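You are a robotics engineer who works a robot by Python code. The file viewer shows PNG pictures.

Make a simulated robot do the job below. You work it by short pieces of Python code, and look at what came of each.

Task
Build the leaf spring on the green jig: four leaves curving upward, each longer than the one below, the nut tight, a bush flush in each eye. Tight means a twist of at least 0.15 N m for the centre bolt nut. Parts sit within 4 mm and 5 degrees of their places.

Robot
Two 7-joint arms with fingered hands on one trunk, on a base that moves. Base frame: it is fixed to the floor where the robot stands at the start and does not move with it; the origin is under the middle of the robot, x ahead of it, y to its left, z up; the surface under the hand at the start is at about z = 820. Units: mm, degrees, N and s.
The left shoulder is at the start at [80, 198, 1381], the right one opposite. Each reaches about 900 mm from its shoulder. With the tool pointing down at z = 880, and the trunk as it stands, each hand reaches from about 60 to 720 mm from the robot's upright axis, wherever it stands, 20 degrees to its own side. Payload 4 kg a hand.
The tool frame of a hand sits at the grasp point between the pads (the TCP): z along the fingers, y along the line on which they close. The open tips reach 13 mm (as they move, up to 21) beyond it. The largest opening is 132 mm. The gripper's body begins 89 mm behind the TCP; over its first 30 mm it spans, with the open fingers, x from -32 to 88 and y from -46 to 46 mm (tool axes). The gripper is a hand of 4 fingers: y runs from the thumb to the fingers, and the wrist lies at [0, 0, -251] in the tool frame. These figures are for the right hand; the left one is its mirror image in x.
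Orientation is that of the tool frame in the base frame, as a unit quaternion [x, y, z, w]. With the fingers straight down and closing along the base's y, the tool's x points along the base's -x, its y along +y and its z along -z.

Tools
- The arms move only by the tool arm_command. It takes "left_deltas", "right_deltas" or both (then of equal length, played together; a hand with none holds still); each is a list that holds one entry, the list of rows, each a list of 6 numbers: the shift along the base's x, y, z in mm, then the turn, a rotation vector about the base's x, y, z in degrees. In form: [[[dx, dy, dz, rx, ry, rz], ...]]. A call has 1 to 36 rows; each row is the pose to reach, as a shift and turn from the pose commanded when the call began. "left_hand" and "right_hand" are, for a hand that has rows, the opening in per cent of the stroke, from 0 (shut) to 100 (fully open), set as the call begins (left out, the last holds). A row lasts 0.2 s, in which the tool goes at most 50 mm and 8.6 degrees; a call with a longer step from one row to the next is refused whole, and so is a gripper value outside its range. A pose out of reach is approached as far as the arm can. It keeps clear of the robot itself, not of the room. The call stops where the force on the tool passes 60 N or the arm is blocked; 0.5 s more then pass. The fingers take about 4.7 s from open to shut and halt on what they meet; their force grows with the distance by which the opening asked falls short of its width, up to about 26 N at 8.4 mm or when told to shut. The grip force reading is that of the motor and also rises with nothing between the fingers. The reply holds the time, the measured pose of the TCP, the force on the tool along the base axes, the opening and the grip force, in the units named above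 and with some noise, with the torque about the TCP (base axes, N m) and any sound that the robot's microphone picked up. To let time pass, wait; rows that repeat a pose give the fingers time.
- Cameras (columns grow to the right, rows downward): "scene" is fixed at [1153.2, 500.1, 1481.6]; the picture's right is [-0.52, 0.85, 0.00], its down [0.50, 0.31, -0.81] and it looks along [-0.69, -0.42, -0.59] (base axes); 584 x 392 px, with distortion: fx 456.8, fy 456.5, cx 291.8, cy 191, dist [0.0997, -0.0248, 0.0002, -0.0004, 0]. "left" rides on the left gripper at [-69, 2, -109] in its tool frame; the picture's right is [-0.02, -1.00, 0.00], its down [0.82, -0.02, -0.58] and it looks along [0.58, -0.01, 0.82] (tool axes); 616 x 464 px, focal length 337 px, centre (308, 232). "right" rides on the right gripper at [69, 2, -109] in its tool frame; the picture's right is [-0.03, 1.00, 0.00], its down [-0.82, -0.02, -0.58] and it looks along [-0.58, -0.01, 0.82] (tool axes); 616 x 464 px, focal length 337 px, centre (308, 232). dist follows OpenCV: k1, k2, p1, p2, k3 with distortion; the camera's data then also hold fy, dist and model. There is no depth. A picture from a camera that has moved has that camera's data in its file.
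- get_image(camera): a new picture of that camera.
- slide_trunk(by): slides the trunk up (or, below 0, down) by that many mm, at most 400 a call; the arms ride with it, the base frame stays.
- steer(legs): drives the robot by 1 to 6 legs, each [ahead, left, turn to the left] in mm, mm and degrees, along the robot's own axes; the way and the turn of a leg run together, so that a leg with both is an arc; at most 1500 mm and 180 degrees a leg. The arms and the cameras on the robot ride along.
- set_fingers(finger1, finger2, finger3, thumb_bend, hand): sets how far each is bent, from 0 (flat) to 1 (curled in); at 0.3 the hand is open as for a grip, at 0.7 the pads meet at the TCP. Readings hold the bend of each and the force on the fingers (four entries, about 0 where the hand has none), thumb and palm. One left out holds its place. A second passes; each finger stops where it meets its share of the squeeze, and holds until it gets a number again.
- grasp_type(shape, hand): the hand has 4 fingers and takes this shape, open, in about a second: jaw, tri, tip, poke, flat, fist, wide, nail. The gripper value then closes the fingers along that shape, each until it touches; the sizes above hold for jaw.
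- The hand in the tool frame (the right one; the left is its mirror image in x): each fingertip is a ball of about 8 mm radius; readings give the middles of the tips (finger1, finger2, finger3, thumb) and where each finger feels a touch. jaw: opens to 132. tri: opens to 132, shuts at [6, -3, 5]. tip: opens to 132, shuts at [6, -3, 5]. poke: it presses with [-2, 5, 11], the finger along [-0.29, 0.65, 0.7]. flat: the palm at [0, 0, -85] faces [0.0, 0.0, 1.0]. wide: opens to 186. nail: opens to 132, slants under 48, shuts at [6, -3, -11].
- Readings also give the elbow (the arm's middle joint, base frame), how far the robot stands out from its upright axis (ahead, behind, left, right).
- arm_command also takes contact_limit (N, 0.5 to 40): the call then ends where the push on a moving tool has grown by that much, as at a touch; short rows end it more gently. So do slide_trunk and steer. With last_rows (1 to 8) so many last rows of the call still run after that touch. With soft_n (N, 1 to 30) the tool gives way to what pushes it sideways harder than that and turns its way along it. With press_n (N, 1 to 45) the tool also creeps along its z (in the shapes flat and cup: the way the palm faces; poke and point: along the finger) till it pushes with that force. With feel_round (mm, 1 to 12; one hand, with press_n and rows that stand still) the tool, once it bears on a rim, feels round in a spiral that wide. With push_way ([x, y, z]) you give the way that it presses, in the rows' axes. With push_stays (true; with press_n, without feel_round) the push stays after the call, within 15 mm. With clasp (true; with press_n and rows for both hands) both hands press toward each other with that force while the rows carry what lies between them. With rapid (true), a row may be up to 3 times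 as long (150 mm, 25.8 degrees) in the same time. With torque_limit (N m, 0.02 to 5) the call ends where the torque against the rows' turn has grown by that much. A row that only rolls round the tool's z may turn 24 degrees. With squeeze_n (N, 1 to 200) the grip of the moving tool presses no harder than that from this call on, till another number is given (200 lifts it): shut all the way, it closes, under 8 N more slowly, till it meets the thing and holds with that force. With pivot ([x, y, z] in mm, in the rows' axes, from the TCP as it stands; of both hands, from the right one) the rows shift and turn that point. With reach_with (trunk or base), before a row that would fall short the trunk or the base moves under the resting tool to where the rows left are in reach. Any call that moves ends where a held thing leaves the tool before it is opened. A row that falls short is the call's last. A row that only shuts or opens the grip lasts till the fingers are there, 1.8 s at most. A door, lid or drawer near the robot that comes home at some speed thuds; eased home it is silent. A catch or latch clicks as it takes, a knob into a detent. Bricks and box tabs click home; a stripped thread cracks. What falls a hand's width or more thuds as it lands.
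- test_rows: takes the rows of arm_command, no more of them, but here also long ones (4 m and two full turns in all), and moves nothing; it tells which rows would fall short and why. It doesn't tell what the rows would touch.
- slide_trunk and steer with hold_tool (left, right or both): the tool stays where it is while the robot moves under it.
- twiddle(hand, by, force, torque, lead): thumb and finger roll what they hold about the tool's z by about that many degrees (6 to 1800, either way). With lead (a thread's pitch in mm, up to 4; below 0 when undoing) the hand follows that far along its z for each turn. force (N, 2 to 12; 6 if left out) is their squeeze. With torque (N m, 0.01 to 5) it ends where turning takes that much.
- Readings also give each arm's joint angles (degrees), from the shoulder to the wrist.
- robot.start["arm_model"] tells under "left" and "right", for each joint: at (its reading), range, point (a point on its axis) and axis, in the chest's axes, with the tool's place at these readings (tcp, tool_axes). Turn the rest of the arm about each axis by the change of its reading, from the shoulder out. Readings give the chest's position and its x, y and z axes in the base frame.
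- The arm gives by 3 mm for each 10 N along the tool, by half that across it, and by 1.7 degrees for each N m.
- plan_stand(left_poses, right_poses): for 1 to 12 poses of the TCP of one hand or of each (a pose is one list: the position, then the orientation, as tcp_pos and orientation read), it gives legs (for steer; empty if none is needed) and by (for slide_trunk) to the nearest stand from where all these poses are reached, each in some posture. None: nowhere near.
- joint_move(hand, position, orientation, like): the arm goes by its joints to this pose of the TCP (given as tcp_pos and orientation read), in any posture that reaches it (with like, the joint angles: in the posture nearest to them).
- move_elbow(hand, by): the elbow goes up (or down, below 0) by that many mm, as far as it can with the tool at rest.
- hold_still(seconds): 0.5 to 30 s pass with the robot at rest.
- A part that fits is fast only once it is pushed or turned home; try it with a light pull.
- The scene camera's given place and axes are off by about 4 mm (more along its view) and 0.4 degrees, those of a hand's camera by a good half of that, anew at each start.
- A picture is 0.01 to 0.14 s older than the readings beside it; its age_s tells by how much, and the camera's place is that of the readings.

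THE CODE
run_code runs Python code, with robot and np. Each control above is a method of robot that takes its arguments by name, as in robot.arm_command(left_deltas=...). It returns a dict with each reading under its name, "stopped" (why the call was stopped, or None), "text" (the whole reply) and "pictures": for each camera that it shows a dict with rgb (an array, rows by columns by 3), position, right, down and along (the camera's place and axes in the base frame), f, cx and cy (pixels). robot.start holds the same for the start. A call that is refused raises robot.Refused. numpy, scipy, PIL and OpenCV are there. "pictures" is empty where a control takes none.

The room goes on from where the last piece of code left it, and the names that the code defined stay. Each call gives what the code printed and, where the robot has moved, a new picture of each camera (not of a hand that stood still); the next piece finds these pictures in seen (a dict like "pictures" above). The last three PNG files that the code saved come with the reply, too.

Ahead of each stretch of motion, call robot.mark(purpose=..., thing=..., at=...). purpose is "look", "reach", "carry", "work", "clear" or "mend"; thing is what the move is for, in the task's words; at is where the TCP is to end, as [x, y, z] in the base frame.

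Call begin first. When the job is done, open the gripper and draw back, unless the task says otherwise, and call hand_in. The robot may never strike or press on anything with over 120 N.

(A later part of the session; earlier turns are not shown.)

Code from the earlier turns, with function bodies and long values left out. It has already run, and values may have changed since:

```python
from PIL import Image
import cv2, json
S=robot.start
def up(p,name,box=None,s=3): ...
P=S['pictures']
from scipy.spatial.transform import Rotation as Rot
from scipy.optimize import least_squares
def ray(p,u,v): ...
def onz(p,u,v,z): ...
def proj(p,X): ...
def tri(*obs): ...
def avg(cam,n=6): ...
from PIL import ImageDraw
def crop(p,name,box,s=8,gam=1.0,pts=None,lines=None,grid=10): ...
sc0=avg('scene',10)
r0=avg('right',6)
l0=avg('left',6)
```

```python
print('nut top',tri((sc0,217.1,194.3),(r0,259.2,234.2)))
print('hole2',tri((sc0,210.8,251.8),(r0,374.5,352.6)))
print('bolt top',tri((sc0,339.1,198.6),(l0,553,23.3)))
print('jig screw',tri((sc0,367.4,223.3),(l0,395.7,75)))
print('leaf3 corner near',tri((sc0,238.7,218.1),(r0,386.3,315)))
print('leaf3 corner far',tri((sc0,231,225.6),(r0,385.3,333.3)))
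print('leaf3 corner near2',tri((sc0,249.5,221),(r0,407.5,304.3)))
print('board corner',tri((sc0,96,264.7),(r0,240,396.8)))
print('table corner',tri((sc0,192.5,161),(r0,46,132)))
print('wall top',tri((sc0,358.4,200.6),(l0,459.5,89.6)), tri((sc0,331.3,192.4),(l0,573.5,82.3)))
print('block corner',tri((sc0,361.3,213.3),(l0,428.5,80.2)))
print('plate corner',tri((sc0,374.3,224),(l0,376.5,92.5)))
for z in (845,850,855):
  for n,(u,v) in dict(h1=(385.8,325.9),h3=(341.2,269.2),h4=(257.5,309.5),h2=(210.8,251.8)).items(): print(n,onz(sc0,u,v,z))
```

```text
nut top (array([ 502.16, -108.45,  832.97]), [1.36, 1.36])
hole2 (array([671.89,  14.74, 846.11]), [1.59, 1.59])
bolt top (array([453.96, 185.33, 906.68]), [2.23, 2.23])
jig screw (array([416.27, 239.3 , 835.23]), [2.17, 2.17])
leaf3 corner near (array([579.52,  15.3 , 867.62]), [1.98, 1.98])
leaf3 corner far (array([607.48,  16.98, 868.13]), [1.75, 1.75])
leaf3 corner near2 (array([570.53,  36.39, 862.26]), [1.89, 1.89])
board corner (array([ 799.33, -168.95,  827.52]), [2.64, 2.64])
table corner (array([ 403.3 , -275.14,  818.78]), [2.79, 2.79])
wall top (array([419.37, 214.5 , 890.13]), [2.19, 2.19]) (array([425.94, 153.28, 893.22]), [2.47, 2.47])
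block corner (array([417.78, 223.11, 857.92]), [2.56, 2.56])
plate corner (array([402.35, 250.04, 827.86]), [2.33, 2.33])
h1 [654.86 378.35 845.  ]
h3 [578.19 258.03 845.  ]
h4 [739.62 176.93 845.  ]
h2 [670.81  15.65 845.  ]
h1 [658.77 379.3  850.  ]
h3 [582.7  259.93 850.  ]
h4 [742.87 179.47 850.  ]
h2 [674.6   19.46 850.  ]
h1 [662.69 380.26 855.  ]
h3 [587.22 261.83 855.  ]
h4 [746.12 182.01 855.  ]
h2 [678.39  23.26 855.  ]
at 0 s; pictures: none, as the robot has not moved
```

```python
print('feet',onz(r0,250,45,0),onz(r0,499,20,0))
print('table edge',onz(r0,46,132,820),onz(r0,610,74,820),onz(l0,130,154,820),onz(l0,610,127,820))
print('base',onz(l0,330,150,250),onz(l0,332,230,250),onz(l0,355,253,250),onz(l0,505,135,250))
print('wall/floor',onz(r0,222,0,0),onz(r0,230,40,0),onz(r0,311,445,0))
def pair(p,a,b,c,d):
    pass
# symmetric-leaf fit: unknown yaw, half length, end half width, sag
def fitleaf(hole,ends,zc=846):
    C=onz(sc0,*hole,zc)
    def model(q):
        yaw,L,w,s=q;a=np.radians(yaw);ex=np.array([np.cos(a),np.sin(a),0]);ey=np.array([-np.sin(a),np.cos(a),0])
        return [C+sy*L*ey+sx*w*ex+[0,0,s] for sy,sx in ((-1,-1),(-1,1),(1,-1),(1,1))]
    r=least_squares(lambda q:np.concatenate([(x-e) for x,e in zip(proj(sc0,model(q)),ends) if e is not None]),[0,150,15,5])
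    return C,r.x,r.fun
print(fitleaf((385.8,325.9),[(323,290.3),(315.5,301.3),(465.2,352.8),(461.4,366)]))
print(fitleaf((385.8,325.9),[(343,295.5),(331.5,313),(447,341),None]))
print(fitleaf((341.2,269.2),[(238.7,218.1),(231,225.6),(479.8,305.6),(476.6,317)]))
print(fitleaf((341.2,269.2),[(249.5,221),(237.5,233),(466,298.5),(460.5,317.2)]))
print(fitleaf((210.8,251.8),[(148.5,215.6),None,(295,272.3),(284.5,288.5)]))
print('eye R', tri((sc0,131,229),(r0,261.3,420.7)))
for z in (890,900,910): print(onz(sc0,114.3,241.6,z),onz(sc0,432,380,z),onz(r0,261.3,420.7,z))
print('bush',onz(r0,247.8,298.4,838),onz(r0,312.8,294.8,838),onz(sc0,175.2,217.3,838),onz(sc0,201.2,227,838))
```

```text
feet [ 430.71 -227.47    0.  ] [387.47 465.87   0.  ]
table edge [ 404.01 -277.67  820.  ] [370.9  167.82 820.  ] [345.38 452.49 820.  ] [378.83  49.68 820.  ]
base [128.97 235.49 250.  ] [-126.71  213.45  250.  ] [-215.01  133.53  250.  ] [ 180.08 -209.26  250.  ]
wall/floor [ 323.1  -289.28    0.  ] [ 416.84 -282.67    0.  ] [2958.77 -103.64    0.  ]
(array([655.64, 378.54, 846.  ]), array([  1.88, 123.33,  13.67,   2.55]), array([-0.13,  0.33,  0.44, -0.23,  0.23, -0.32,  0.02,  0.32]))
(array([655.64, 378.54, 846.  ]), array([ 0.49, 90.89, 23.49, -1.26]), array([-0.68, -0.81, -1.11, -0.07, -1.84,  0.17]))
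(array([579.09, 258.41, 846.  ]), array([  3.4 , 241.05,  13.57,  22.23]), array([-0.39, -0.07, -0.04, -0.12, -0.3 , -0.1 , -0.06,  0.2 ]))
(array([579.09, 258.41, 846.  ]), array([  3.54, 218.92,  22.15,  17.43]), array([-0.08, -0.22,  0.2 ,  0.21, -0.07,  0.03,  0.14, -0.01]))
(array([671.57,  16.42, 846.  ]), array([  3.43, 177.99,  21.77,   8.7 ]), array([-0.19,  0.06,  0.34,  0.18, -0.45, -0.18]))
eye R (array([ 736.21, -123.61,  892.7 ]), [2.26, 2.26])
[ 776.04 -122.05  890.  ] [739.9  473.67 890.  ] [ 745.29 -126.66  890.  ]
[ 782.42 -111.53  900.  ] [746.89 474.11 900.  ] [ 724.47 -123.33  900.  ]
[ 788.8  -101.01  910.  ] [753.87 474.56 910.  ] [ 703.65 -120.    910.  ]
bush [ 584.84 -130.43  838.  ] [581.05 -59.65 838.  ] [ 621.36 -126.24  838.  ] [617.03 -56.3  838.  ]
at 0 s; pictures: none, as the robot has not moved
```

```python
Q0=Rot.from_quat([0,1,0,0])
def Rz(a): return Rot.from_euler('z',a,degrees=True)
def axes(yaw):
    a=np.radians(yaw);return np.array([np.cos(a),np.sin(a),0]),np.array([-np.sin(a),np.cos(a),0])
AM=S['arm_model']
def fk(h,q):
    m=AM[h];R=np.eye(3);t=np.zeros(3);pts=[]
    for i in range(7):
        p=np.array(m['point'][i]);a=np.array(m['axis'][i]);a=a/np.linalg.norm(a)
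        pts.append(R@p+t)
        Ri=Rot.from_rotvec(a*np.radians(q[i]-m['at'][i])).as_matrix()
        t=R@(p-Ri@p)+t;R=R@Ri
    return R@np.array(m['tcp'])+t,R@np.array(m['tool_axes']).T,np.array(pts)
def ik(h,pos,rot,chest,q0):
    rg=np.array(AM[h]['range'],float)
    def f(q):
        p,R,_=fk(h,q)
        return np.r_[p+chest-pos,200*(Rot.from_matrix(R)*rot.inv()).as_rotvec(),0.003*(q-q0)]
    r=least_squares(f,np.clip(q0,rg[:,0]+4,rg[:,1]-4),bounds=(rg[:,0]+3,rg[:,1]-3),max_nfev=60)
    return r.x,np.linalg.norm(r.fun[:6])
T={'l1':([655,378,852],2,70),'l2':([672,16,852],3.4,75),'l3':([579,258,852],3.4,75),'l4':([740,177,852],3.5,100),'jig':([454,185,870],4.2,70),'jigup':([454,185,935],4.2,70)}
LP=[];RP=[]
for n,(c,y,d) in T.items():
    ex,ey=axes(y);q=(Rz(90+y)*Q0).as_quat()
    LP.append(list(np.array(c)+d*ey)+list(q));RP.append(list(np.array(c)-d*ey)+list(q))
print(robot.plan_stand(left_poses=LP,right_poses=RP))
for chest in ([110,200,1300],[140,200,1340]):
    print(chest)
    for n,l,r in zip(T,LP,RP):
        a=ik('left',l[:3],Rot.from_quat(l[3:]),np.array(chest),np.array([0,0,60,50,40,-110,-110.]))
        b=ik('right',r[:3],Rot.from_quat(r[3:]),np.array(chest),np.array([0,0,60,50,130,110,-40.]))
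        print(n,a[0].round(),round(a[1],1),b[0].round(),round(b[1],1))
```

```text
{'stopped': None, 'text': 'legs: None\nby: None', 'legs': None, 'by': None, 'pictures': {}}
[110, 200, 1300]
l1 [   6.    0.   57.   45.   46. -128. -138.] 0.0 [-33.  31.  33.  30. 141. 116.  -8.] 0.0
l2 [ -33.   34.   33.   25.   37. -112. -107.] 0.0 [  7.   6.  57.  36. 137. 123. -53.] 0.0
l3 [  -9.  -22.   71.   56.   48. -132. -119.] 0.0 [-25.  -9.  63.  50. 132. 131. -26.] 0.0
l4 [ -12.   30.   36.   28.   38. -115. -126.] 0.0 [ -8.  32.  34.  28. 142. 114. -34.] 0.0
jig [ -29.  -46.   77.   78.   54. -139.  -94.] 0.0 [-23. -46.  76.  79. 126. 140. -35.] 0.0
jigup [ -29.  -52.   92.   74.   64. -153.  -83.] 0.0 [-23. -53.  92.  75. 115. 153. -46.] 0.0
[140, 200, 1340]
l1 [   7.   -7.   56.   50.   43. -123. -142.] 0.0 [-35.  24.  35.  34. 143. 112.  -4.] 0.0
l2 [ -34.   26.   36.   28.   35. -109. -107.] 0.0 [  8.  -1.  56.  42. 140. 119. -51.] 0.0
l3 [ -10.  -27.   65.   63.   44. -126. -122.] 0.0 [-26. -15.  59.  56. 136. 125. -21.] 0.0
l4 [ -13.   21.   39.   32.   37. -112. -127.] 0.0 [ -8.  22.  37.  32. 144. 112. -32.] 0.0
jig [ -32.  -41.   57.   92.   52. -138.  -92.] 0.0 [-25. -48.  65.  87. 131. 132. -28.] 0.0
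jigup [ -32.  -52.   79.   85.   59. -147.  -85.] 0.0 [-25. -55.  81.  85. 122. 145. -37.] 0.0
at 0 s; pictures: scene
```

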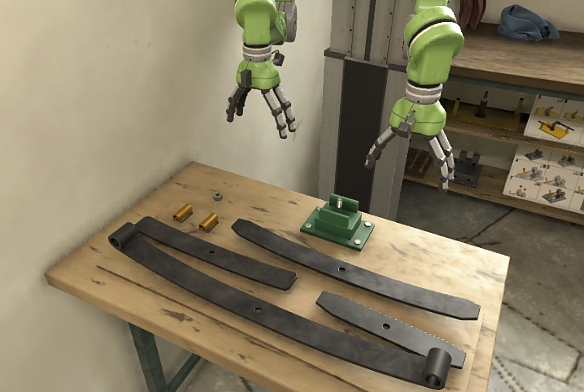

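```python
names=list(T)
for idx in ([0],[1],[2],[3],[4],[5],[0,4],[1,4],[2,4],[3,4],[0,1],[0,3,4]):
    r=robot.plan_stand(left_poses=[LP[i] for i in idx],right_poses=[RP[i] for i in idx])
    print([names[i] for i in idx],r['legs'],r['by'])
print(robot.plan_stand(left_poses=LP)['text'],robot.plan_stand(right_poses=RP)['text'])
```

```text
['l1'] [[225.0, 150.0, 0.0]] -200.0
['l2'] [[150.0, 0.0, 0.0]] -100.0
['l3'] [[150.0, 150.0, 0.0]] 0.0
['l4'] [[225.0, 75.0, 0.0]] -100.0
['jig'] [] -100.0
['jigup'] [] -100.0
['l1', 'jig'] [[300.0, 150.0, 0.0]] -100.0
['l2', 'jig'] [[150.0, 75.0, 0.0]] -100.0
['l3', 'jig'] [[150.0, 150.0, 0.0]] 0.0
['l4', 'jig'] [[225.0, 75.0, 0.0]] -100.0
['l1', 'l2'] [[300.0, 75.0, 0.0], [0.0, 0.0, 30.0]] 0.0
['l1', 'l4', 'jig'] [[300.0, 150.0, 0.0]] -100.0
legs: [[225.0, 150.0, 0.0], [0.0, 0.0, -15.0]]
by: 0.0 legs: [[300.0, 150.0, 0.0]]
by: 0.0
at 0 s; pictures: scene
```

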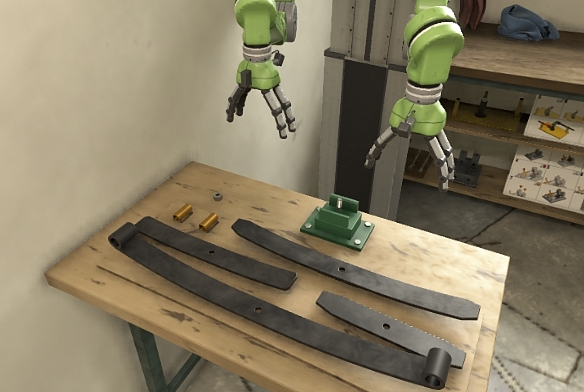

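```python
L0=np.array(S['left_tcp_pos']);R0=np.array(S['right_tcp_pos'])
def trial(base,seq):
    lr=[[0,0,0,0,0,-90],[0,0,0,0,0,-180]];rr=[[0,0,0,0,0,30],[0,0,0,0,0,60]]
    for c,y,d in seq:
        ex,ey=axes(y);c=np.array(c,float)-base
        lr.append(list(c+d*ey-L0)+[0,0,-270+y]);rr.append(list(c-d*ey-R0)+[0,0,90+y])
    return robot.test_rows(left_deltas=[lr],right_deltas=[rr])
upz=lambda t,z:([t[0][0],t[0][1],z],t[1],t[2])
for base in ([180,185,-40],[200,185,-20],[150,190,-60]):
    for n in ('l1','l2','l4'):
        r=trial(np.array(base),[upz(T[n],935),T[n],upz(T[n],935),T['jigup'],T['jig']])
        print(base,n,r['text'][:500])
```

```text
[180, 185, -40] l1 every row is in reach
left fingertips at the last pose, as now bent (base frame): [[193.0, 82.0, 907.0], [195.0, 46.0, 907.0], [343.0, 57.0, 907.0], [340.0, 93.0, 907.0]]
right fingertips at the last pose, as now bent (base frame): [[205.0, -94.0, 906.0], [202.0, -58.0, 906.0], [350.0, -47.0, 905.0], [353.0, -83.0, 905.0]]
[180, 185, -40] l2 every row is in reach
left fingertips at the last pose, as now bent (base frame): [[193.0, 82.0, 907.0], [195.0, 46.0, 907.0], [343.0, 57.0, 907.0], [340.0, 93.0, 907.0]]
right fingertips at the last pose, as now bent (base frame): [[205.0, -94.0, 906.0], [202.0, -58.0, 906.0], [350.0, -47.0, 905.0], [353.0, -83.0, 905.0]]
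[180, 185, -40] l4 every row is in reach
left fingertips at the last pose, as now bent (base frame): [[193.0, 82.0, 907.0], [195.0, 46.0, 907.0], [343.0, 57.0, 907.0], [340.0, 93.0, 907.0]]
right fingertips at the last pose, as now bent (base frame): [[205.0, -94.0, 906.0], [202.0, -58.0, 906.0], [350.0, -47.0, 905.0], [353.0, -83.0, 905.0]]
[200, 185, -20] l1 every row is in reach
left fingertips at the last pose, as now bent (base frame): [[173.0, 82.0, 887.0], [175.0, 46.0, 887.0], [323.0, 57.0, 887.0], [320.0, 93.0, 887.0]]
right fingertips at the last pose, as now bent (base frame): [[185.0, -94.0, 886.0], [182.0, -58.0, 886.0], [330.0, -47.0, 885.0], [333.0, -83.0, 885.0]]
[200, 185, -20] l2 every row is in reach
left fingertips at the last pose, as now bent (base frame): [[173.0, 82.0, 887.0], [175.0, 46.0, 887.0], [323.0, 57.0, 887.0], [320.0, 93.0, 887.0]]
right fingertips at the last pose, as now bent (base frame): [[185.0, -94.0, 886.0], [182.0, -58.0, 886.0], [330.0, -47.0, 885.0], [333.0, -83.0, 885.0]]
[200, 185, -20] l4 every row is in reach
left fingertips at the last pose, as now bent (base frame): [[173.0, 82.0, 887.0], [175.0, 46.0, 887.0], [323.0, 57.0, 887.0], [320.0, 93.0, 887.0]]
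right fingertips at the last pose, as now bent (base frame): [[185.0, -94.0, 886.0], [182.0, -58.0, 886.0], [330.0, -47.0, 885.0], [333.0, -83.0, 885.0]]
[150, 190, -60] l1 every row is in reach
left fingertips at the last pose, as now bent (base frame): [[223.0, 77.0, 927.0], [225.0, 41.0, 927.0], [373.0, 52.0, 927.0], [370.0, 88.0, 927.0]]
right fingertips at the last pose, as now bent (base frame): [[235.0, -99.0, 926.0], [232.0, -63.0, 926.0], [380.0, -52.0, 925.0], [383.0, -88.0, 925.0]]
[150, 190, -60] l2 every row is in reach
left fingertips at the last pose, as now bent (base frame): [[223.0, 77.0, 927.0], [225.0, 41.0, 927.0], [373.0, 52.0, 927.0], [370.0, 88.0, 927.0]]
right fingertips at the last pose, as now bent (base frame): [[235.0, -99.0, 926.0], [232.0, -63.0, 926.0], [380.0, -52.0, 925.0], [383.0, -88.0, 925.0]]
[150, 190, -60] l4 every row is in reach
left fingertips at the last pose, as now bent (base frame): [[223.0, 77.0, 927.0], [225.0, 41.0, 927.0], [373.0, 52.0, 927.0], [370.0, 88.0, 927.0]]
right fingertips at the last pose, as now bent (base frame): [[235.0, -99.0, 926.0], [232.0, -63.0, 926.0], [380.0, -52.0, 925.0], [383.0, -88.0, 925.0]]
at 0 s; pictures: scene
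```

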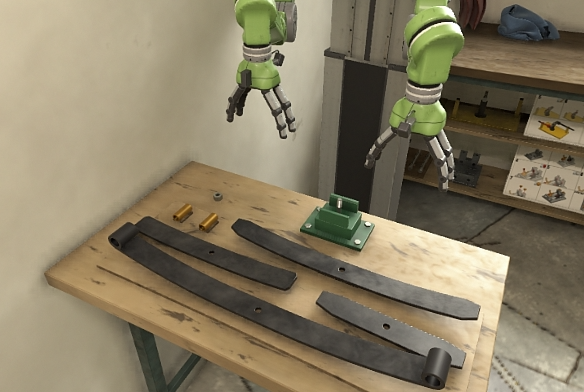

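```python
ok=True
for n in ('l1','l2','l4'):
    r=trial(np.array([190,180,0]),[upz(T[n],935),T[n],upz(T[n],935),T['jigup'],T['jig']]);print(n,r['text'].split('\n')[0]);ok&=r['text'].startswith('every')
def show(r,keys=('tcp_pos','orientation','ft_force','wrist_torque','width','finger_force','finger forces','fingertips','joint angles'),hands=('left','right')):
    print('t',r.get('time'),'stopped:',r['stopped'])
    for h in hands:
        print(' ',h,{k:(np.array(r[h+'_'+k]).tolist()) for k in keys if h+'_'+k in r})
    for k in r:
        if not k.startswith(('left_','right_')) and k not in('text','pictures','time','stopped','chest axes','stands out','trunk travel left (down, up)','chest position','robot x, y, heading'): print('  ',k,r[k])
if ok:
    robot.mark(purpose='reach',thing='shortest leaf',at=[584,480,985])
    last=robot.steer(legs=[[190,180,0]]);print(last['text'])
```

```text
l1 every row is in reach
l2 every row is in reach
l4 every row is in reach
time: 2.4
left_tcp_pos: [585.5, 483.0, 985.7]
left_orientation: [0.0, 1.0, 0.001, -0.001]
left_ft_force: [-0.1, 0.3, 0.6]
left_wrist_torque: [-0.01, 0.01, 0.03]
left_width: 132.0
left_finger_force: 0.2
left_shape: jaw
left_bend: [0.3, 0.3, 0.3, 0.3]
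left_finger forces: [0.0, 0.1, 0.1, 0.1, 0.1, 0.0]
left_fingertips: [[-17.9, 73.3, 5.6], [18.3, 74.1, 4.8], [18.2, -73.9, 4.4], [-17.9, -74.1, 5.4]]
left_joint angles: [18.0, -37.8, 79.5, 72.5, 63.1, -151.6, 135.1]
left_elbow: [306.2, 390.8, 1147.4]
right_tcp_pos: [576.2, 125.3, 986.8]
right_orientation: [0.0, 1.0, -0.001, -0.002]
right_ft_force: [0.0, -0.1, -0.8]
right_wrist_torque: [-0.01, 0.01, 0.0]
right_width: 132.0
right_finger_force: 0.0
right_shape: jaw
right_bend: [0.3, 0.3, 0.3, 0.3]
right_finger forces: [0.0, 0.0, 0.0, 0.1, 0.0, 0.0]
right_fingertips: [[17.7, 73.9, 5.1], [-17.3, 73.9, 4.6], [-17.5, -73.4, 4.7], [18.3, -73.8, 5.7]]
right_joint angles: [-24.4, -30.6, 69.0, 79.6, 105.8, 163.9, 40.2]
right_elbow: [315.4, 4.5, 1129.1]
trunk travel left (down, up): [-790.0, 50.0]
robot x, y, heading: [193.3, 182.8, 0.0]
stands out: [490.0, 275.0, 384.0, 305.0]
chest position: [194.1, 184.9, 1380.4]
chest axes: [[1.0, 0.0, -0.0027], [0.0, 1.0, -0.0018], [0.0027, 0.0018, 1.0]]
at 2 s; pictures: scene, right, left
```

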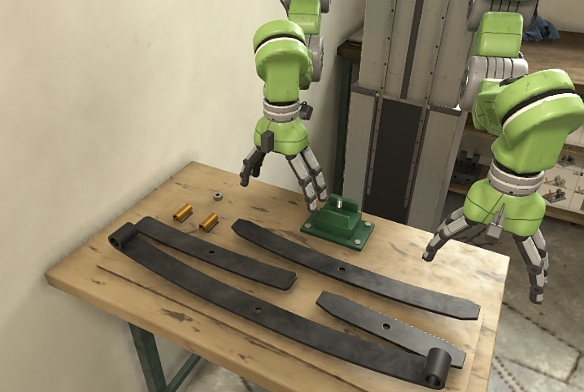

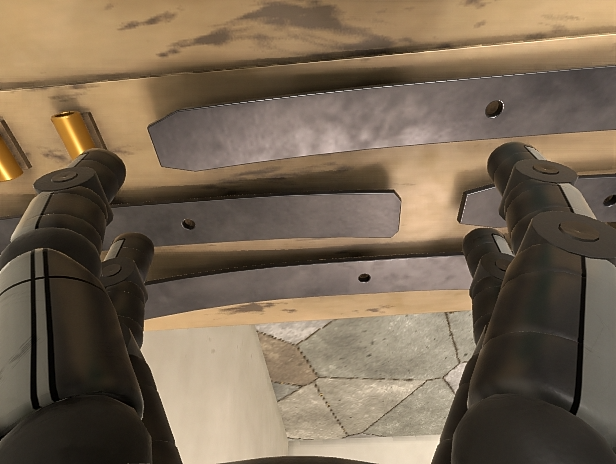

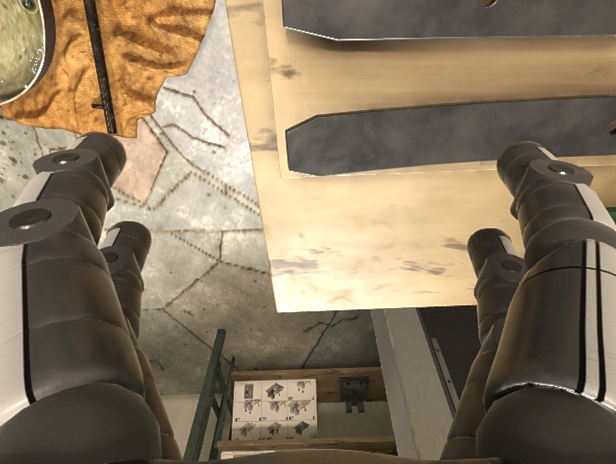

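```python
for i in range(3):
    p=robot.get_image(camera='right')['pictures']['right'];print(p['position'],p['along']*100,p['rgb'][100,100])
r1=avg('right',4);l1=avg('left',4);sc1=avg('scene',4)
crop(r1,'a.png',(340,80,616,300),6,0.7)
crop(r1,'b.png',(130,90,260,250),7,0.7)
crop(l1,'c.png',(260,0,520,190),6,0.7)
```

```text
[ 506.1  126.7 1096. ] [ 57.53  -1.47 -81.78] [176 143  99]
[ 506.1  126.7 1096. ] [ 57.53  -1.47 -81.78] [171 138  96]
[ 506.1  126.7 1096. ] [ 57.53  -1.47 -81.78] [163 133  91]
at 2 s; pictures: a.png, b.png, c.png
```

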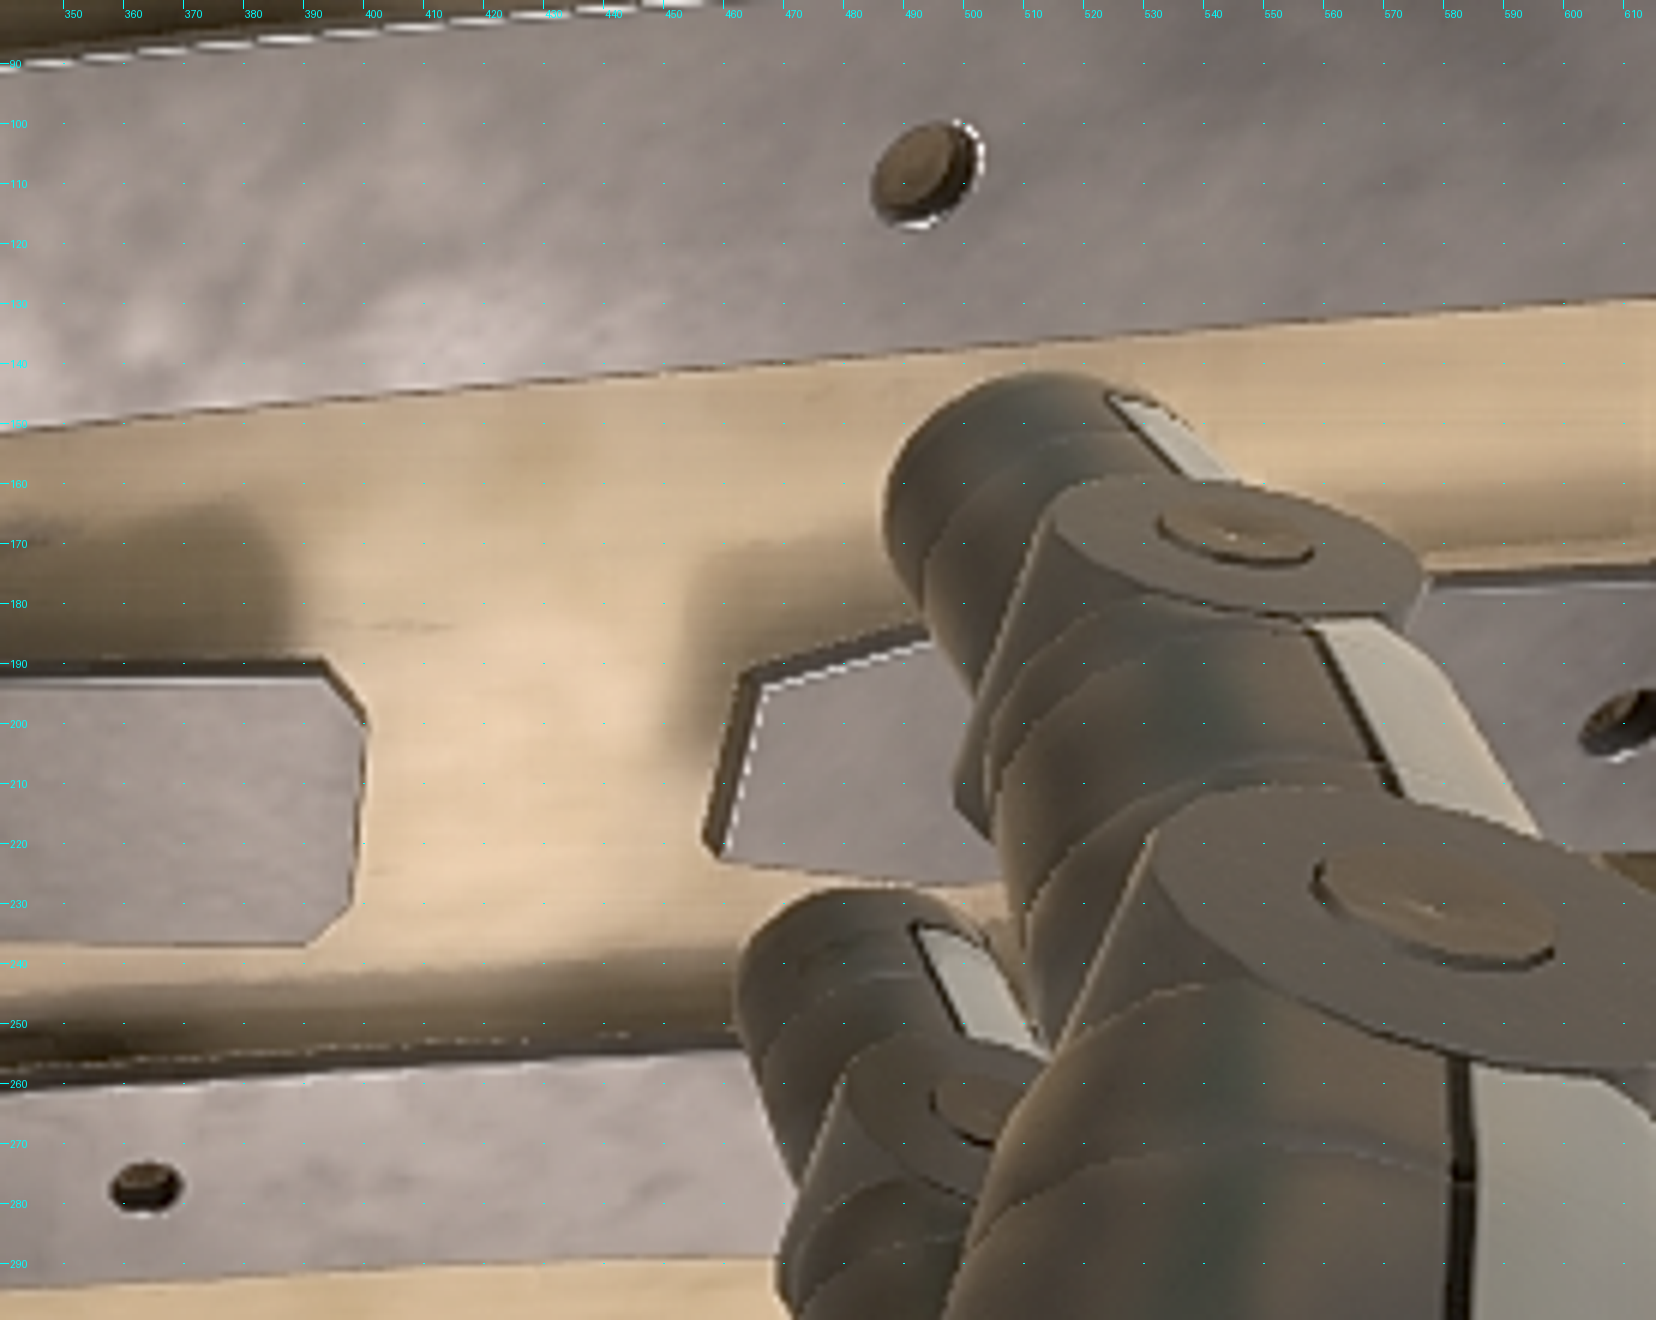

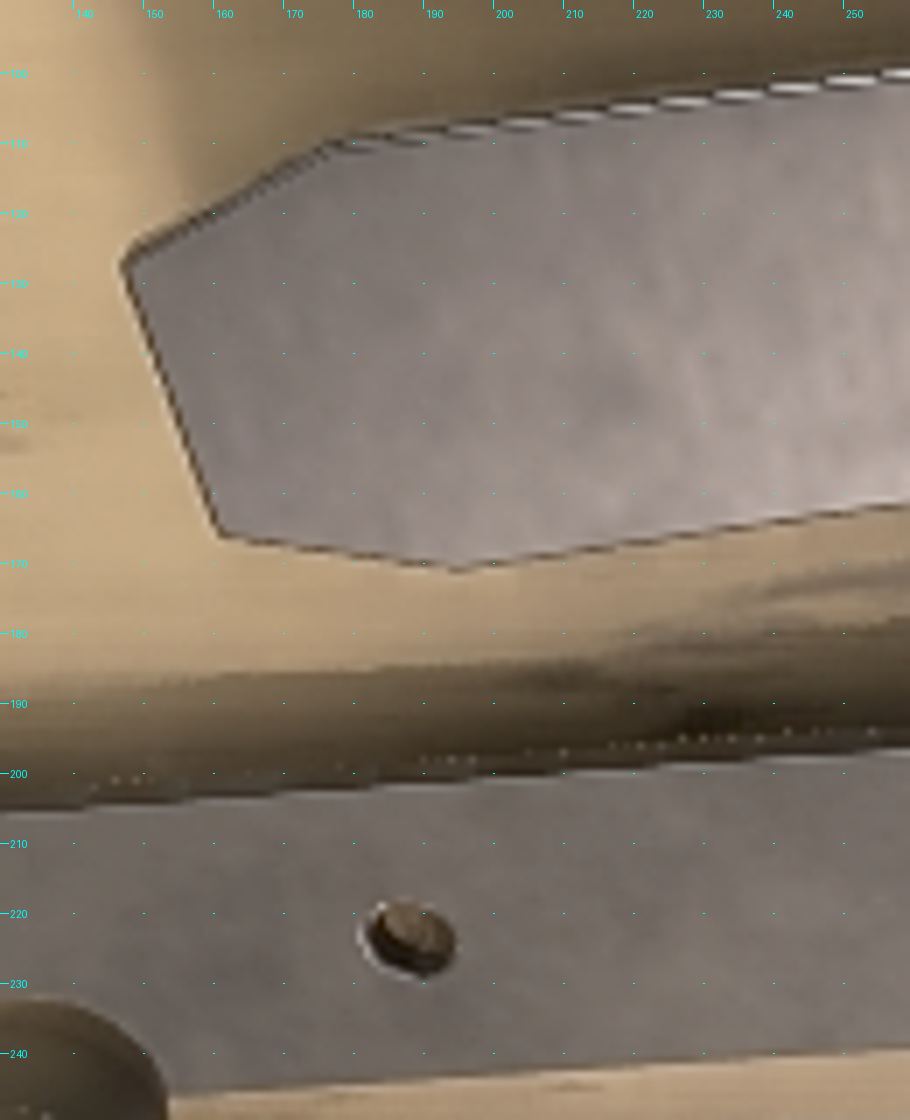

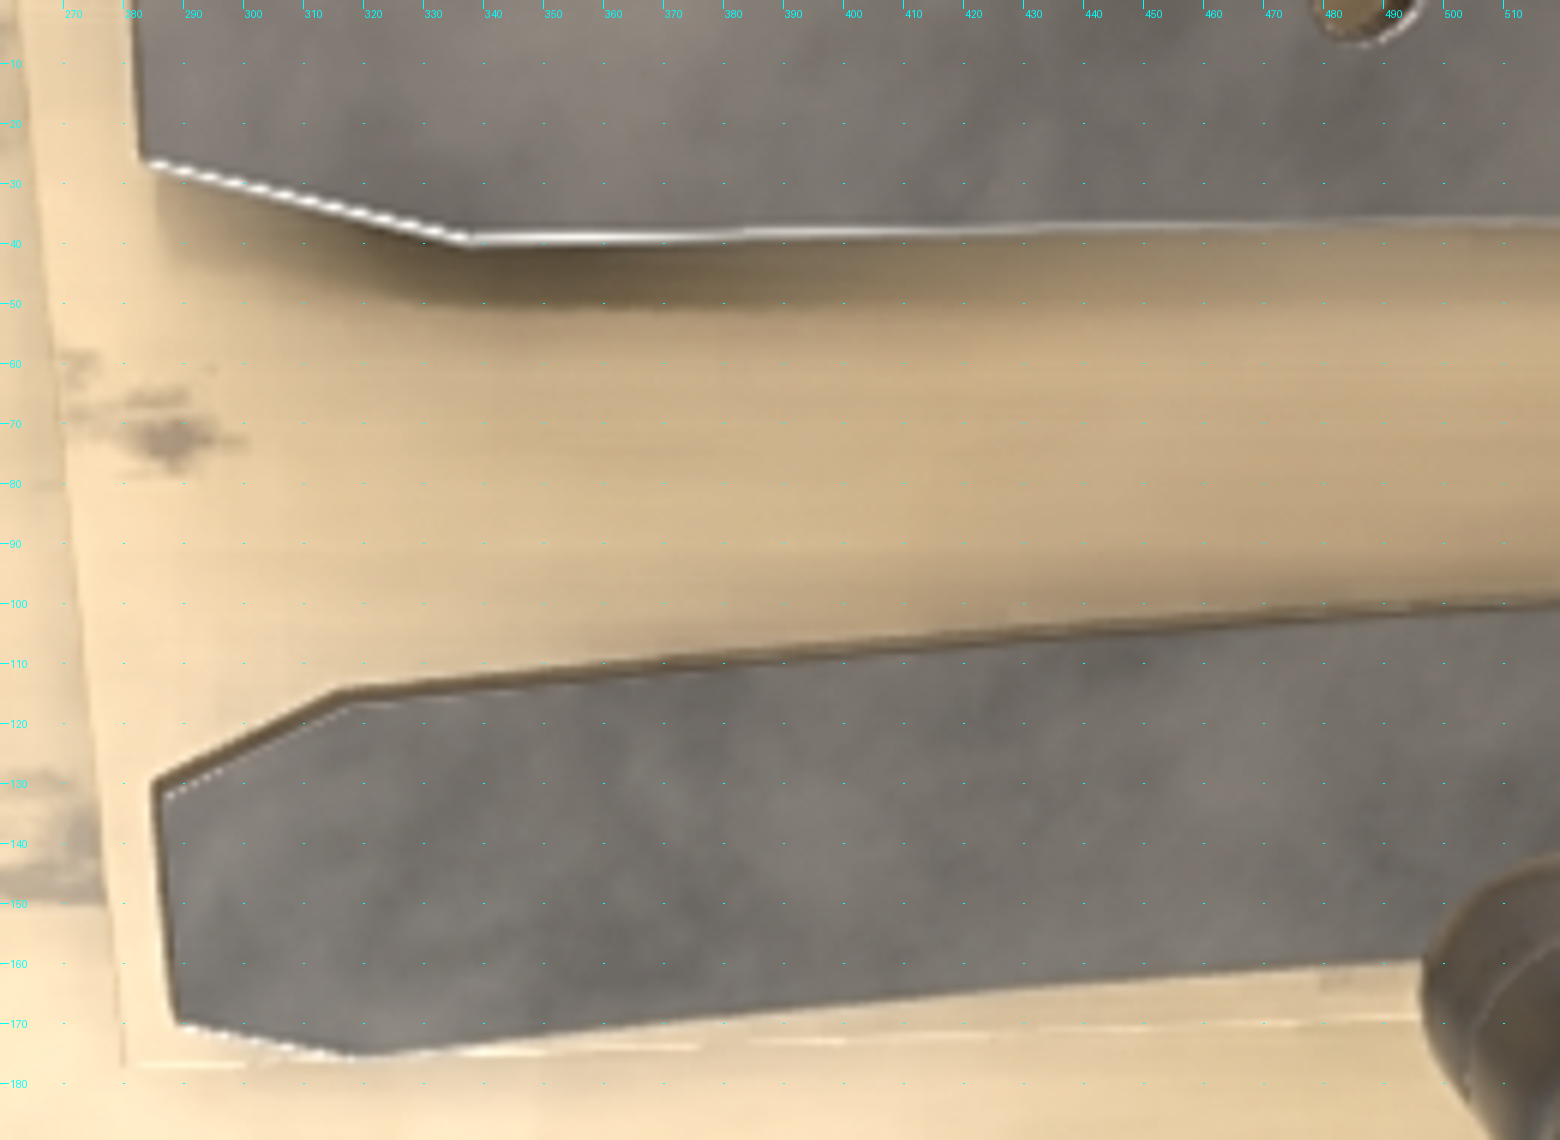

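```python
V={'sc0':('scene',sc0),'r0':('right',r0),'l0':('left',l0),'r1':('right',r1),'l1':('left',l1)}
OB={
'nut':{'sc0':(217.1,194.3),'r0':(259.2,234.2)},
'h2':{'sc0':(210.8,251.8),'r0':(374.5,352.8),'r1':(187.7,223.8)},
'h3':{'sc0':(341.1,269.2),'r1':(494,108.4)},
'h4':{'sc0':(257.5,309.5),'r1':(363.7,277.7)},
'h1':{'sc0':(385.7,326),'r1':(611.3,200.2)},
'bolt':{'sc0':(339.1,198.6),'l0':(553,23.3)},
'screwNL':{'sc0':(367.4,223.3),'l0':(395.7,75)},
'l3Rn':{'sc0':(238.7,218.1),'r0':(386.3,314.6),'r1':(147.3,127.3)},
'l3Rf':{'sc0':(231,225.6),'r0':(385.3,333.3),'r1':(160.7,166.2)},
'l3Rn2':{'sc0':(249.5,221),'r0':(407.5,304),'r1':(177,111)},
'l3Rf2':{'r0':(406,333.4),'r1':(194.6,171)},
'l3Ln':{'sc0':(479.8,305.6),'l1':(288.7,170.3)},
'l3Lf':{'sc0':(476.6,317),'l1':(285.3,132)},
'l3Lf2':{'sc0':(460.5,317.2),'l1':(317,116.8)},
'l3Ln2':{'sc0':(466,298.5),'l1':(318,176.3)},
'l1Ln':{'sc0':(465.2,352.8),'l1':(283,26.3)},
'l1Rn':{'sc0':(323,290.3),'r1':(466.3,194.3)},
'l1Rf':{'sc0':(315.5,301.3),'r1':(459.7,223)},
'l2Ln':{'sc0':(295,272.3),'r1':(394,192.5)},
'l2Lf':{'sc0':(284.5,288.5),'r1':(390.3,237.2)},
'wallNL':{'sc0':(358.4,200.6),'l0':(459.5,89.6)},
'blockNL':{'sc0':(361.3,213.3),'l0':(428.5,80.2)},
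'plateNL':{'sc0':(374.3,224),'l0':(376.5,92.5)},
}
def corr(p,e):
    M=np.array([p['right'],p['down'],p['along']]).T
    u,_,vt=np.linalg.svd(M);M=u@vt
    q=dict(p);q['position']=p['position']+M@e[:3]
    M2=M@Rot.from_rotvec(np.radians(e[3:])).as_matrix()
    q['right'],q['down'],q['along']=M2.T
    return q
CE={c:np.zeros(6) for c in('scene','left','right')}
EXTRA=[]
def ba(verbose=True):
    global PT,VC
    cams=list(CE);vs=list(V);ps=list(OB)
    X0=[tri(*[(V[v][1],*uv) for v,uv in OB[p].items()])[0] for p in ps]
    x0=np.r_[np.concatenate([CE[c] for c in cams]),np.zeros(6*len(vs)),np.concatenate(X0)]
    def un(x):
        ce={c:x[6*i:6*i+6] for i,c in enumerate(cams)};ve={v:x[18+6*i:24+6*i] for i,v in enumerate(vs)}
        return ce,ve,dict(zip(ps,x[18+6*len(vs):].reshape(-1,3)))
    def f(x,rep=False):
        ce,ve,X=un(x);res=[]
        for v in vs:
            q=corr(V[v][1],ce[V[v][0]]+ve[v]);pp=[p for p in ps if v in OB[p]]
            if pp:
                d=proj(q,[X[p] for p in pp])-np.array([OB[p][v] for p in pp]);res.append(d.ravel()/0.45)
                if rep:
                    for p,e in zip(pp,d):
                        if np.abs(e).max()>0.9: print('  big',v,p,e)
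            res.append(ve[v]/(np.array([.4,.4,.4,.1,.1,.1]) if V[v][0]!='scene' else .01))
        for c in cams: res.append(ce[c]/(np.array([3,3,5,.3,.3,.3]) if c=='scene' else np.array([1.5,1.5,2.5,.17,.17,.17])))
        for g in EXTRA: res.append(np.atleast_1d(g(ce,X)))
        return np.concatenate(res)
    r=least_squares(f,x0,loss='soft_l1',f_scale=2.0);ce,ve,PT=un(r.x);CE.update(ce)
    VC={v:corr(V[v][1],ce[V[v][0]]+ve[v]) for v in vs}
    f(r.x,True)
    sd=np.sqrt(np.diag(np.linalg.inv(r.jac.T@r.jac)));_,_,sx=un(sd)
    print(ce)
    for p in ps:
        if verbose is True or (verbose and p in verbose): print(p,PT[p],sx[p])
ba()
```

```text
{'scene': array([-0.19, -0.56, -5.56,  0.06, -0.13, -0.2 ]), 'left': array([-0.68,  0.54,  1.92, -0.05, -0.05, -0.03]), 'right': array([-0.76,  0.39,  1.33,  0.02, -0.02, -0.29])}
nut [ 503.03 -110.06  833.27] [2.06 1.77 2.52]
h2 [672.53  13.61 845.55] [1.95 1.7  2.25]
h3 [577.02 256.72 844.95] [1.84 1.39 2.27]
h4 [740.6  175.55 844.88] [1.98 1.49 2.21]
h1 [654.65 377.95 845.17] [1.96 1.47 2.31]
bolt [451.94 184.14 905.27] [2.11 2.01 3.21]
screwNL [414.96 239.07 835.7 ] [2.43 1.68 4.06]
l3Rn [579.16  13.51 867.16] [1.84 1.61 2.09]
l3Rf [607.32  15.34 867.89] [1.86 1.62 2.13]
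l3Rn2 [570.1   34.42 861.92] [1.83 1.58 2.1 ]
l3Rf2 [612.81  38.14 864.56] [1.88 1.6  2.22]
l3Ln [547.11 498.11 866.  ] [4.26 1.62 6.63]
l3Lf [576.58 499.89 868.8 ] [3.29 1.59 5.73]
l3Lf2 [585.43 478.51 862.65] [3.07 1.51 5.58]
l3Ln2 [541.84 476.03 864.02] [4.51 1.54 6.88]
l1Ln [636.3  501.6  847.13] [2.26 1.58 4.77]
l1Rn [645.19 252.82 848.17] [1.88 1.38 2.2 ]
l1Rf [673.89 254.12 848.07] [1.91 1.39 2.19]
l2Ln [639.   190.88 854.74] [1.86 1.4  2.17]
l2Lf [683.48 193.61 854.55] [1.91 1.42 2.16]
wallNL [417.68 213.98 889.81] [2.37 1.89 3.72]
blockNL [416.3  222.46 858.01] [2.4  1.8  3.95]
plateNL [401.34 249.76 828.85] [2.56 1.65 4.22]
at 2 s; pictures: none, as the robot has not moved
```

```python
def pose(h): return np.array(last[h+'_tcp_pos'],float),Rot.from_quat(last[h+'_orientation'])
def prof(n,ramp=0.3):
    t=(np.arange(n)+.5)/n;v=np.minimum(1,np.minimum(t,1-t)/ramp);s=np.cumsum(v);return s/s[-1]
def path_at(pts,s,rad=25):
    # polyline with rounded corners, sampled at fractions s
    pts=[np.array(p,float) for p in pts];out=[pts[0]]
    for i in range(1,len(pts)-1):
        a,b,c=pts[i-1:i+2];la,lc=np.linalg.norm(a-b),np.linalg.norm(c-b)
        r=min(rad,la*(1 if i==1 else .5),lc*(1 if i==len(pts)-2 else .5))
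        p0=b+(a-b)/la*r;p2=b+(c-b)/lc*r
        out+=[(1-t)**2*p0+2*t*(1-t)*b+t*t*p2 for t in np.linspace(0,1,9)]
    out.append(pts[-1]);out=np.array(out);L=np.r_[0,np.cumsum(np.linalg.norm(np.diff(out,axis=0),axis=1)+1e-9)]
    return np.stack([np.interp(np.array(s)*L[-1],L,out[:,k]) for k in range(3)],1)
def rows_to(h,pos,rot=None,n=10,via=(),ramp=.3,rad=25,spin=0,rs=None):
    p,R=pose(h);s=prof(n,ramp);P_=path_at([p,*via,pos],s,rad)-p
    if rot is None: return np.c_[P_,np.zeros((n,3))]
    sr=s if rs is None else np.clip((s-rs[0])/(rs[1]-rs[0]),0,1)
    rest=(rot*(Rz(spin)*R).inv()).as_rotvec();rv=[]
    for t in sr:
        w=(Rot.from_rotvec(rest*t)*Rz(spin*t)).as_rotvec(degrees=True)
        if abs(spin*t)>150 and w[2]*spin<0: a=np.linalg.norm(w);w=w/a*(a-360)
        rv.append(w)
    return np.c_[P_,np.array(rv)]
def go(L=None,R=None,test=False,**kw):
    global last
    a={}
    if L is not None:a['left_deltas']=[np.array(L,float).round(3).tolist()]
    if R is not None:a['right_deltas']=[np.array(R,float).round(3).tolist()]
    if test: return robot.test_rows(**a)['text']
    r=robot.arm_command(**a,**kw);last={**{k:v for k,v in last.items() if k.startswith(('left_','right_'))},**r};return r
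def grip_rot(yaw,tilt=0):
    ex,ey=axes(yaw);return Rot.from_rotvec(-np.radians(tilt)*ey)*Rz(90+yaw)*Q0
ex,ey=axes(2.05);c=np.array([654.7,378,940])
Lr=rows_to('left',c+70*ey,grip_rot(2.05,0),36,ramp=.1,spin=-268)
Rr=rows_to('right',c-70*ey,grip_rot(2.05),36,ramp=.3)
t=go(Lr,Rr,test=True);print(t)
if t.startswith('every'):
    robot.mark(purpose='reach',thing='shortest leaf',at=list(c-70*ey+[0,0,-88]))
    r=go(Lr,Rr,left_hand=42,right_hand=42);show(r)
```

```text
every row is in reach
left fingertips at the last pose, as now bent (base frame): [[576.0, 463.0, 937.0], [577.0, 427.0, 937.0], [725.0, 432.0, 937.0], [723.0, 468.0, 937.0]]
right fingertips at the last pose, as now bent (base frame): [[581.0, 285.0, 935.0], [580.0, 321.0, 935.0], [728.0, 326.0, 935.0], [729.0, 290.0, 935.0]]
t 10.6 stopped: None
  left {'tcp_pos': [648.6, 445.3, 941.5], 'orientation': [0.719, -0.695, -0.001, 0.002], 'ft_force': [-0.5, 0.2, 1.0], 'wrist_torque': [0.0, 0.01, 0.03], 'width': 55.6, 'finger_force': 0.0, 'finger forces': [0.0, 0.0, 0.0, 0.1, 0.1, 0.1], 'fingertips': [[-17.7, 35.2, 5.2], [18.0, 34.5, 4.4], [17.7, -34.6, 5.1], [-18.7, -36.8, 4.2]], 'joint angles': [9.8, -2.8, 28.7, 92.3, 75.3, -165.1, -112.5]}
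  right {'tcp_pos': [655.4, 306.3, 939.7], 'orientation': [0.718, -0.696, 0.0, 0.001], 'ft_force': [-0.6, -0.8, -0.1], 'wrist_torque': [0.05, -0.03, 0.03], 'width': 55.2, 'finger_force': 0.0, 'finger forces': [0.1, 0.0, 0.0, 0.0, 0.0, 0.1], 'fingertips': [[17.7, 35.5, 5.9], [-18.0, 34.8, 4.8], [-18.2, -35.0, 5.0], [18.4, -35.8, 4.9]], 'joint angles': [-39.9, 11.5, 45.2, 46.3, 133.4, 129.3, -8.6]}
   left joints allow a turn about the tool's z of [50.0, -320.0]
   right joints allow a turn about the tool's z of [190.0, -170.0]
at 11 s; pictures: scene, right, left
```

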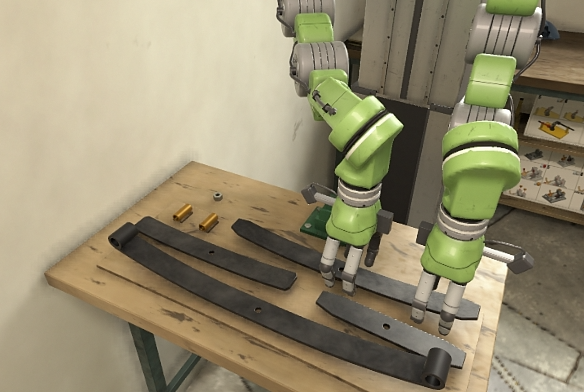

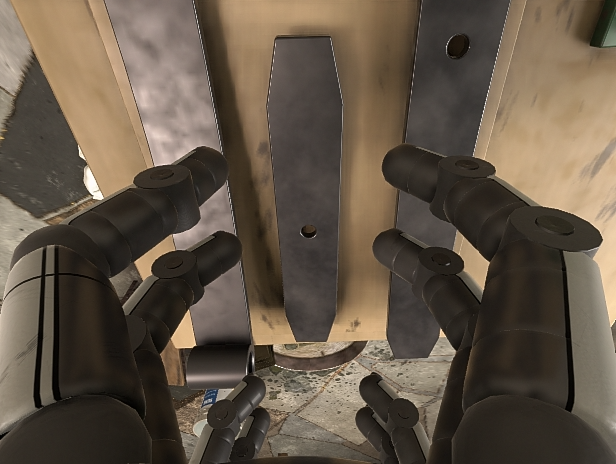

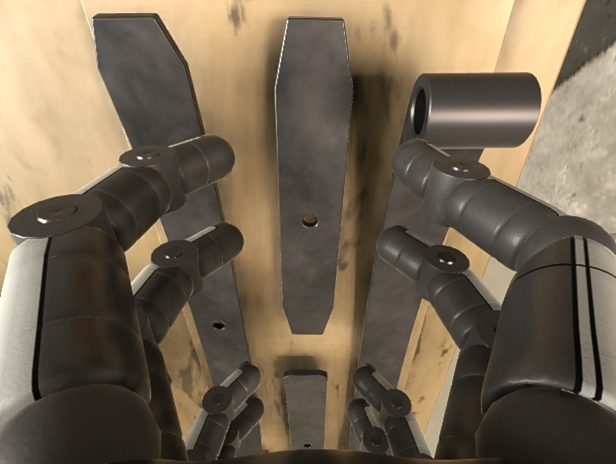

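```python
r2=avg('right',4);l2=avg('left',4);tips2={h:np.array(last[h+'_fingertips']) for h in('left','right')};pose2={h:pose(h) for h in('left','right')}
print(last['left_bend'],last['left_elbow'],last['right_elbow'],last['chest position'])
def sph(p,c,r):
    d=c-p['position'];D=np.linalg.norm(d);d/=D;a=np.cross(d,[0.3,0.5,0.1]);a/=np.linalg.norm(a);b=np.cross(d,a)
    rr=r*D/np.sqrt(D*D-r*r);return [c+rr*(a*np.cos(t)+b*np.sin(t)) for t in np.linspace(0,2*np.pi,40)]
def tipsw(h): p,R=pose(h);return p+R.apply(last[h+'_fingertips'])
crop(r2,'a.png',(180,20,490,360),4,0.6,lines=[sph(corr(r2,CE['right']),c,8) for c in tipsw('right')][:0])
crop(corr(r2,CE['right']),'a.png',(180,20,490,360),4.5,0.6,lines=[sph(corr(r2,CE['right']),c,8) for c in tipsw('right')])
crop(corr(l2,CE['left']),'b.png',(180,5,490,345),4.5,0.6,lines=[sph(corr(l2,CE['left']),c,8) for c in tipsw('left')])
crop(l2,'c.png',(80,0,220,110),8,0.6)
```

```text
[0.53, 0.53, 0.53, 0.53] [369.1, 398.7, 1081.9] [418.1, 110.0, 1159.6] [193.7, 183.6, 1386.0]
at 11 s; pictures: a.png, b.png, c.png
```

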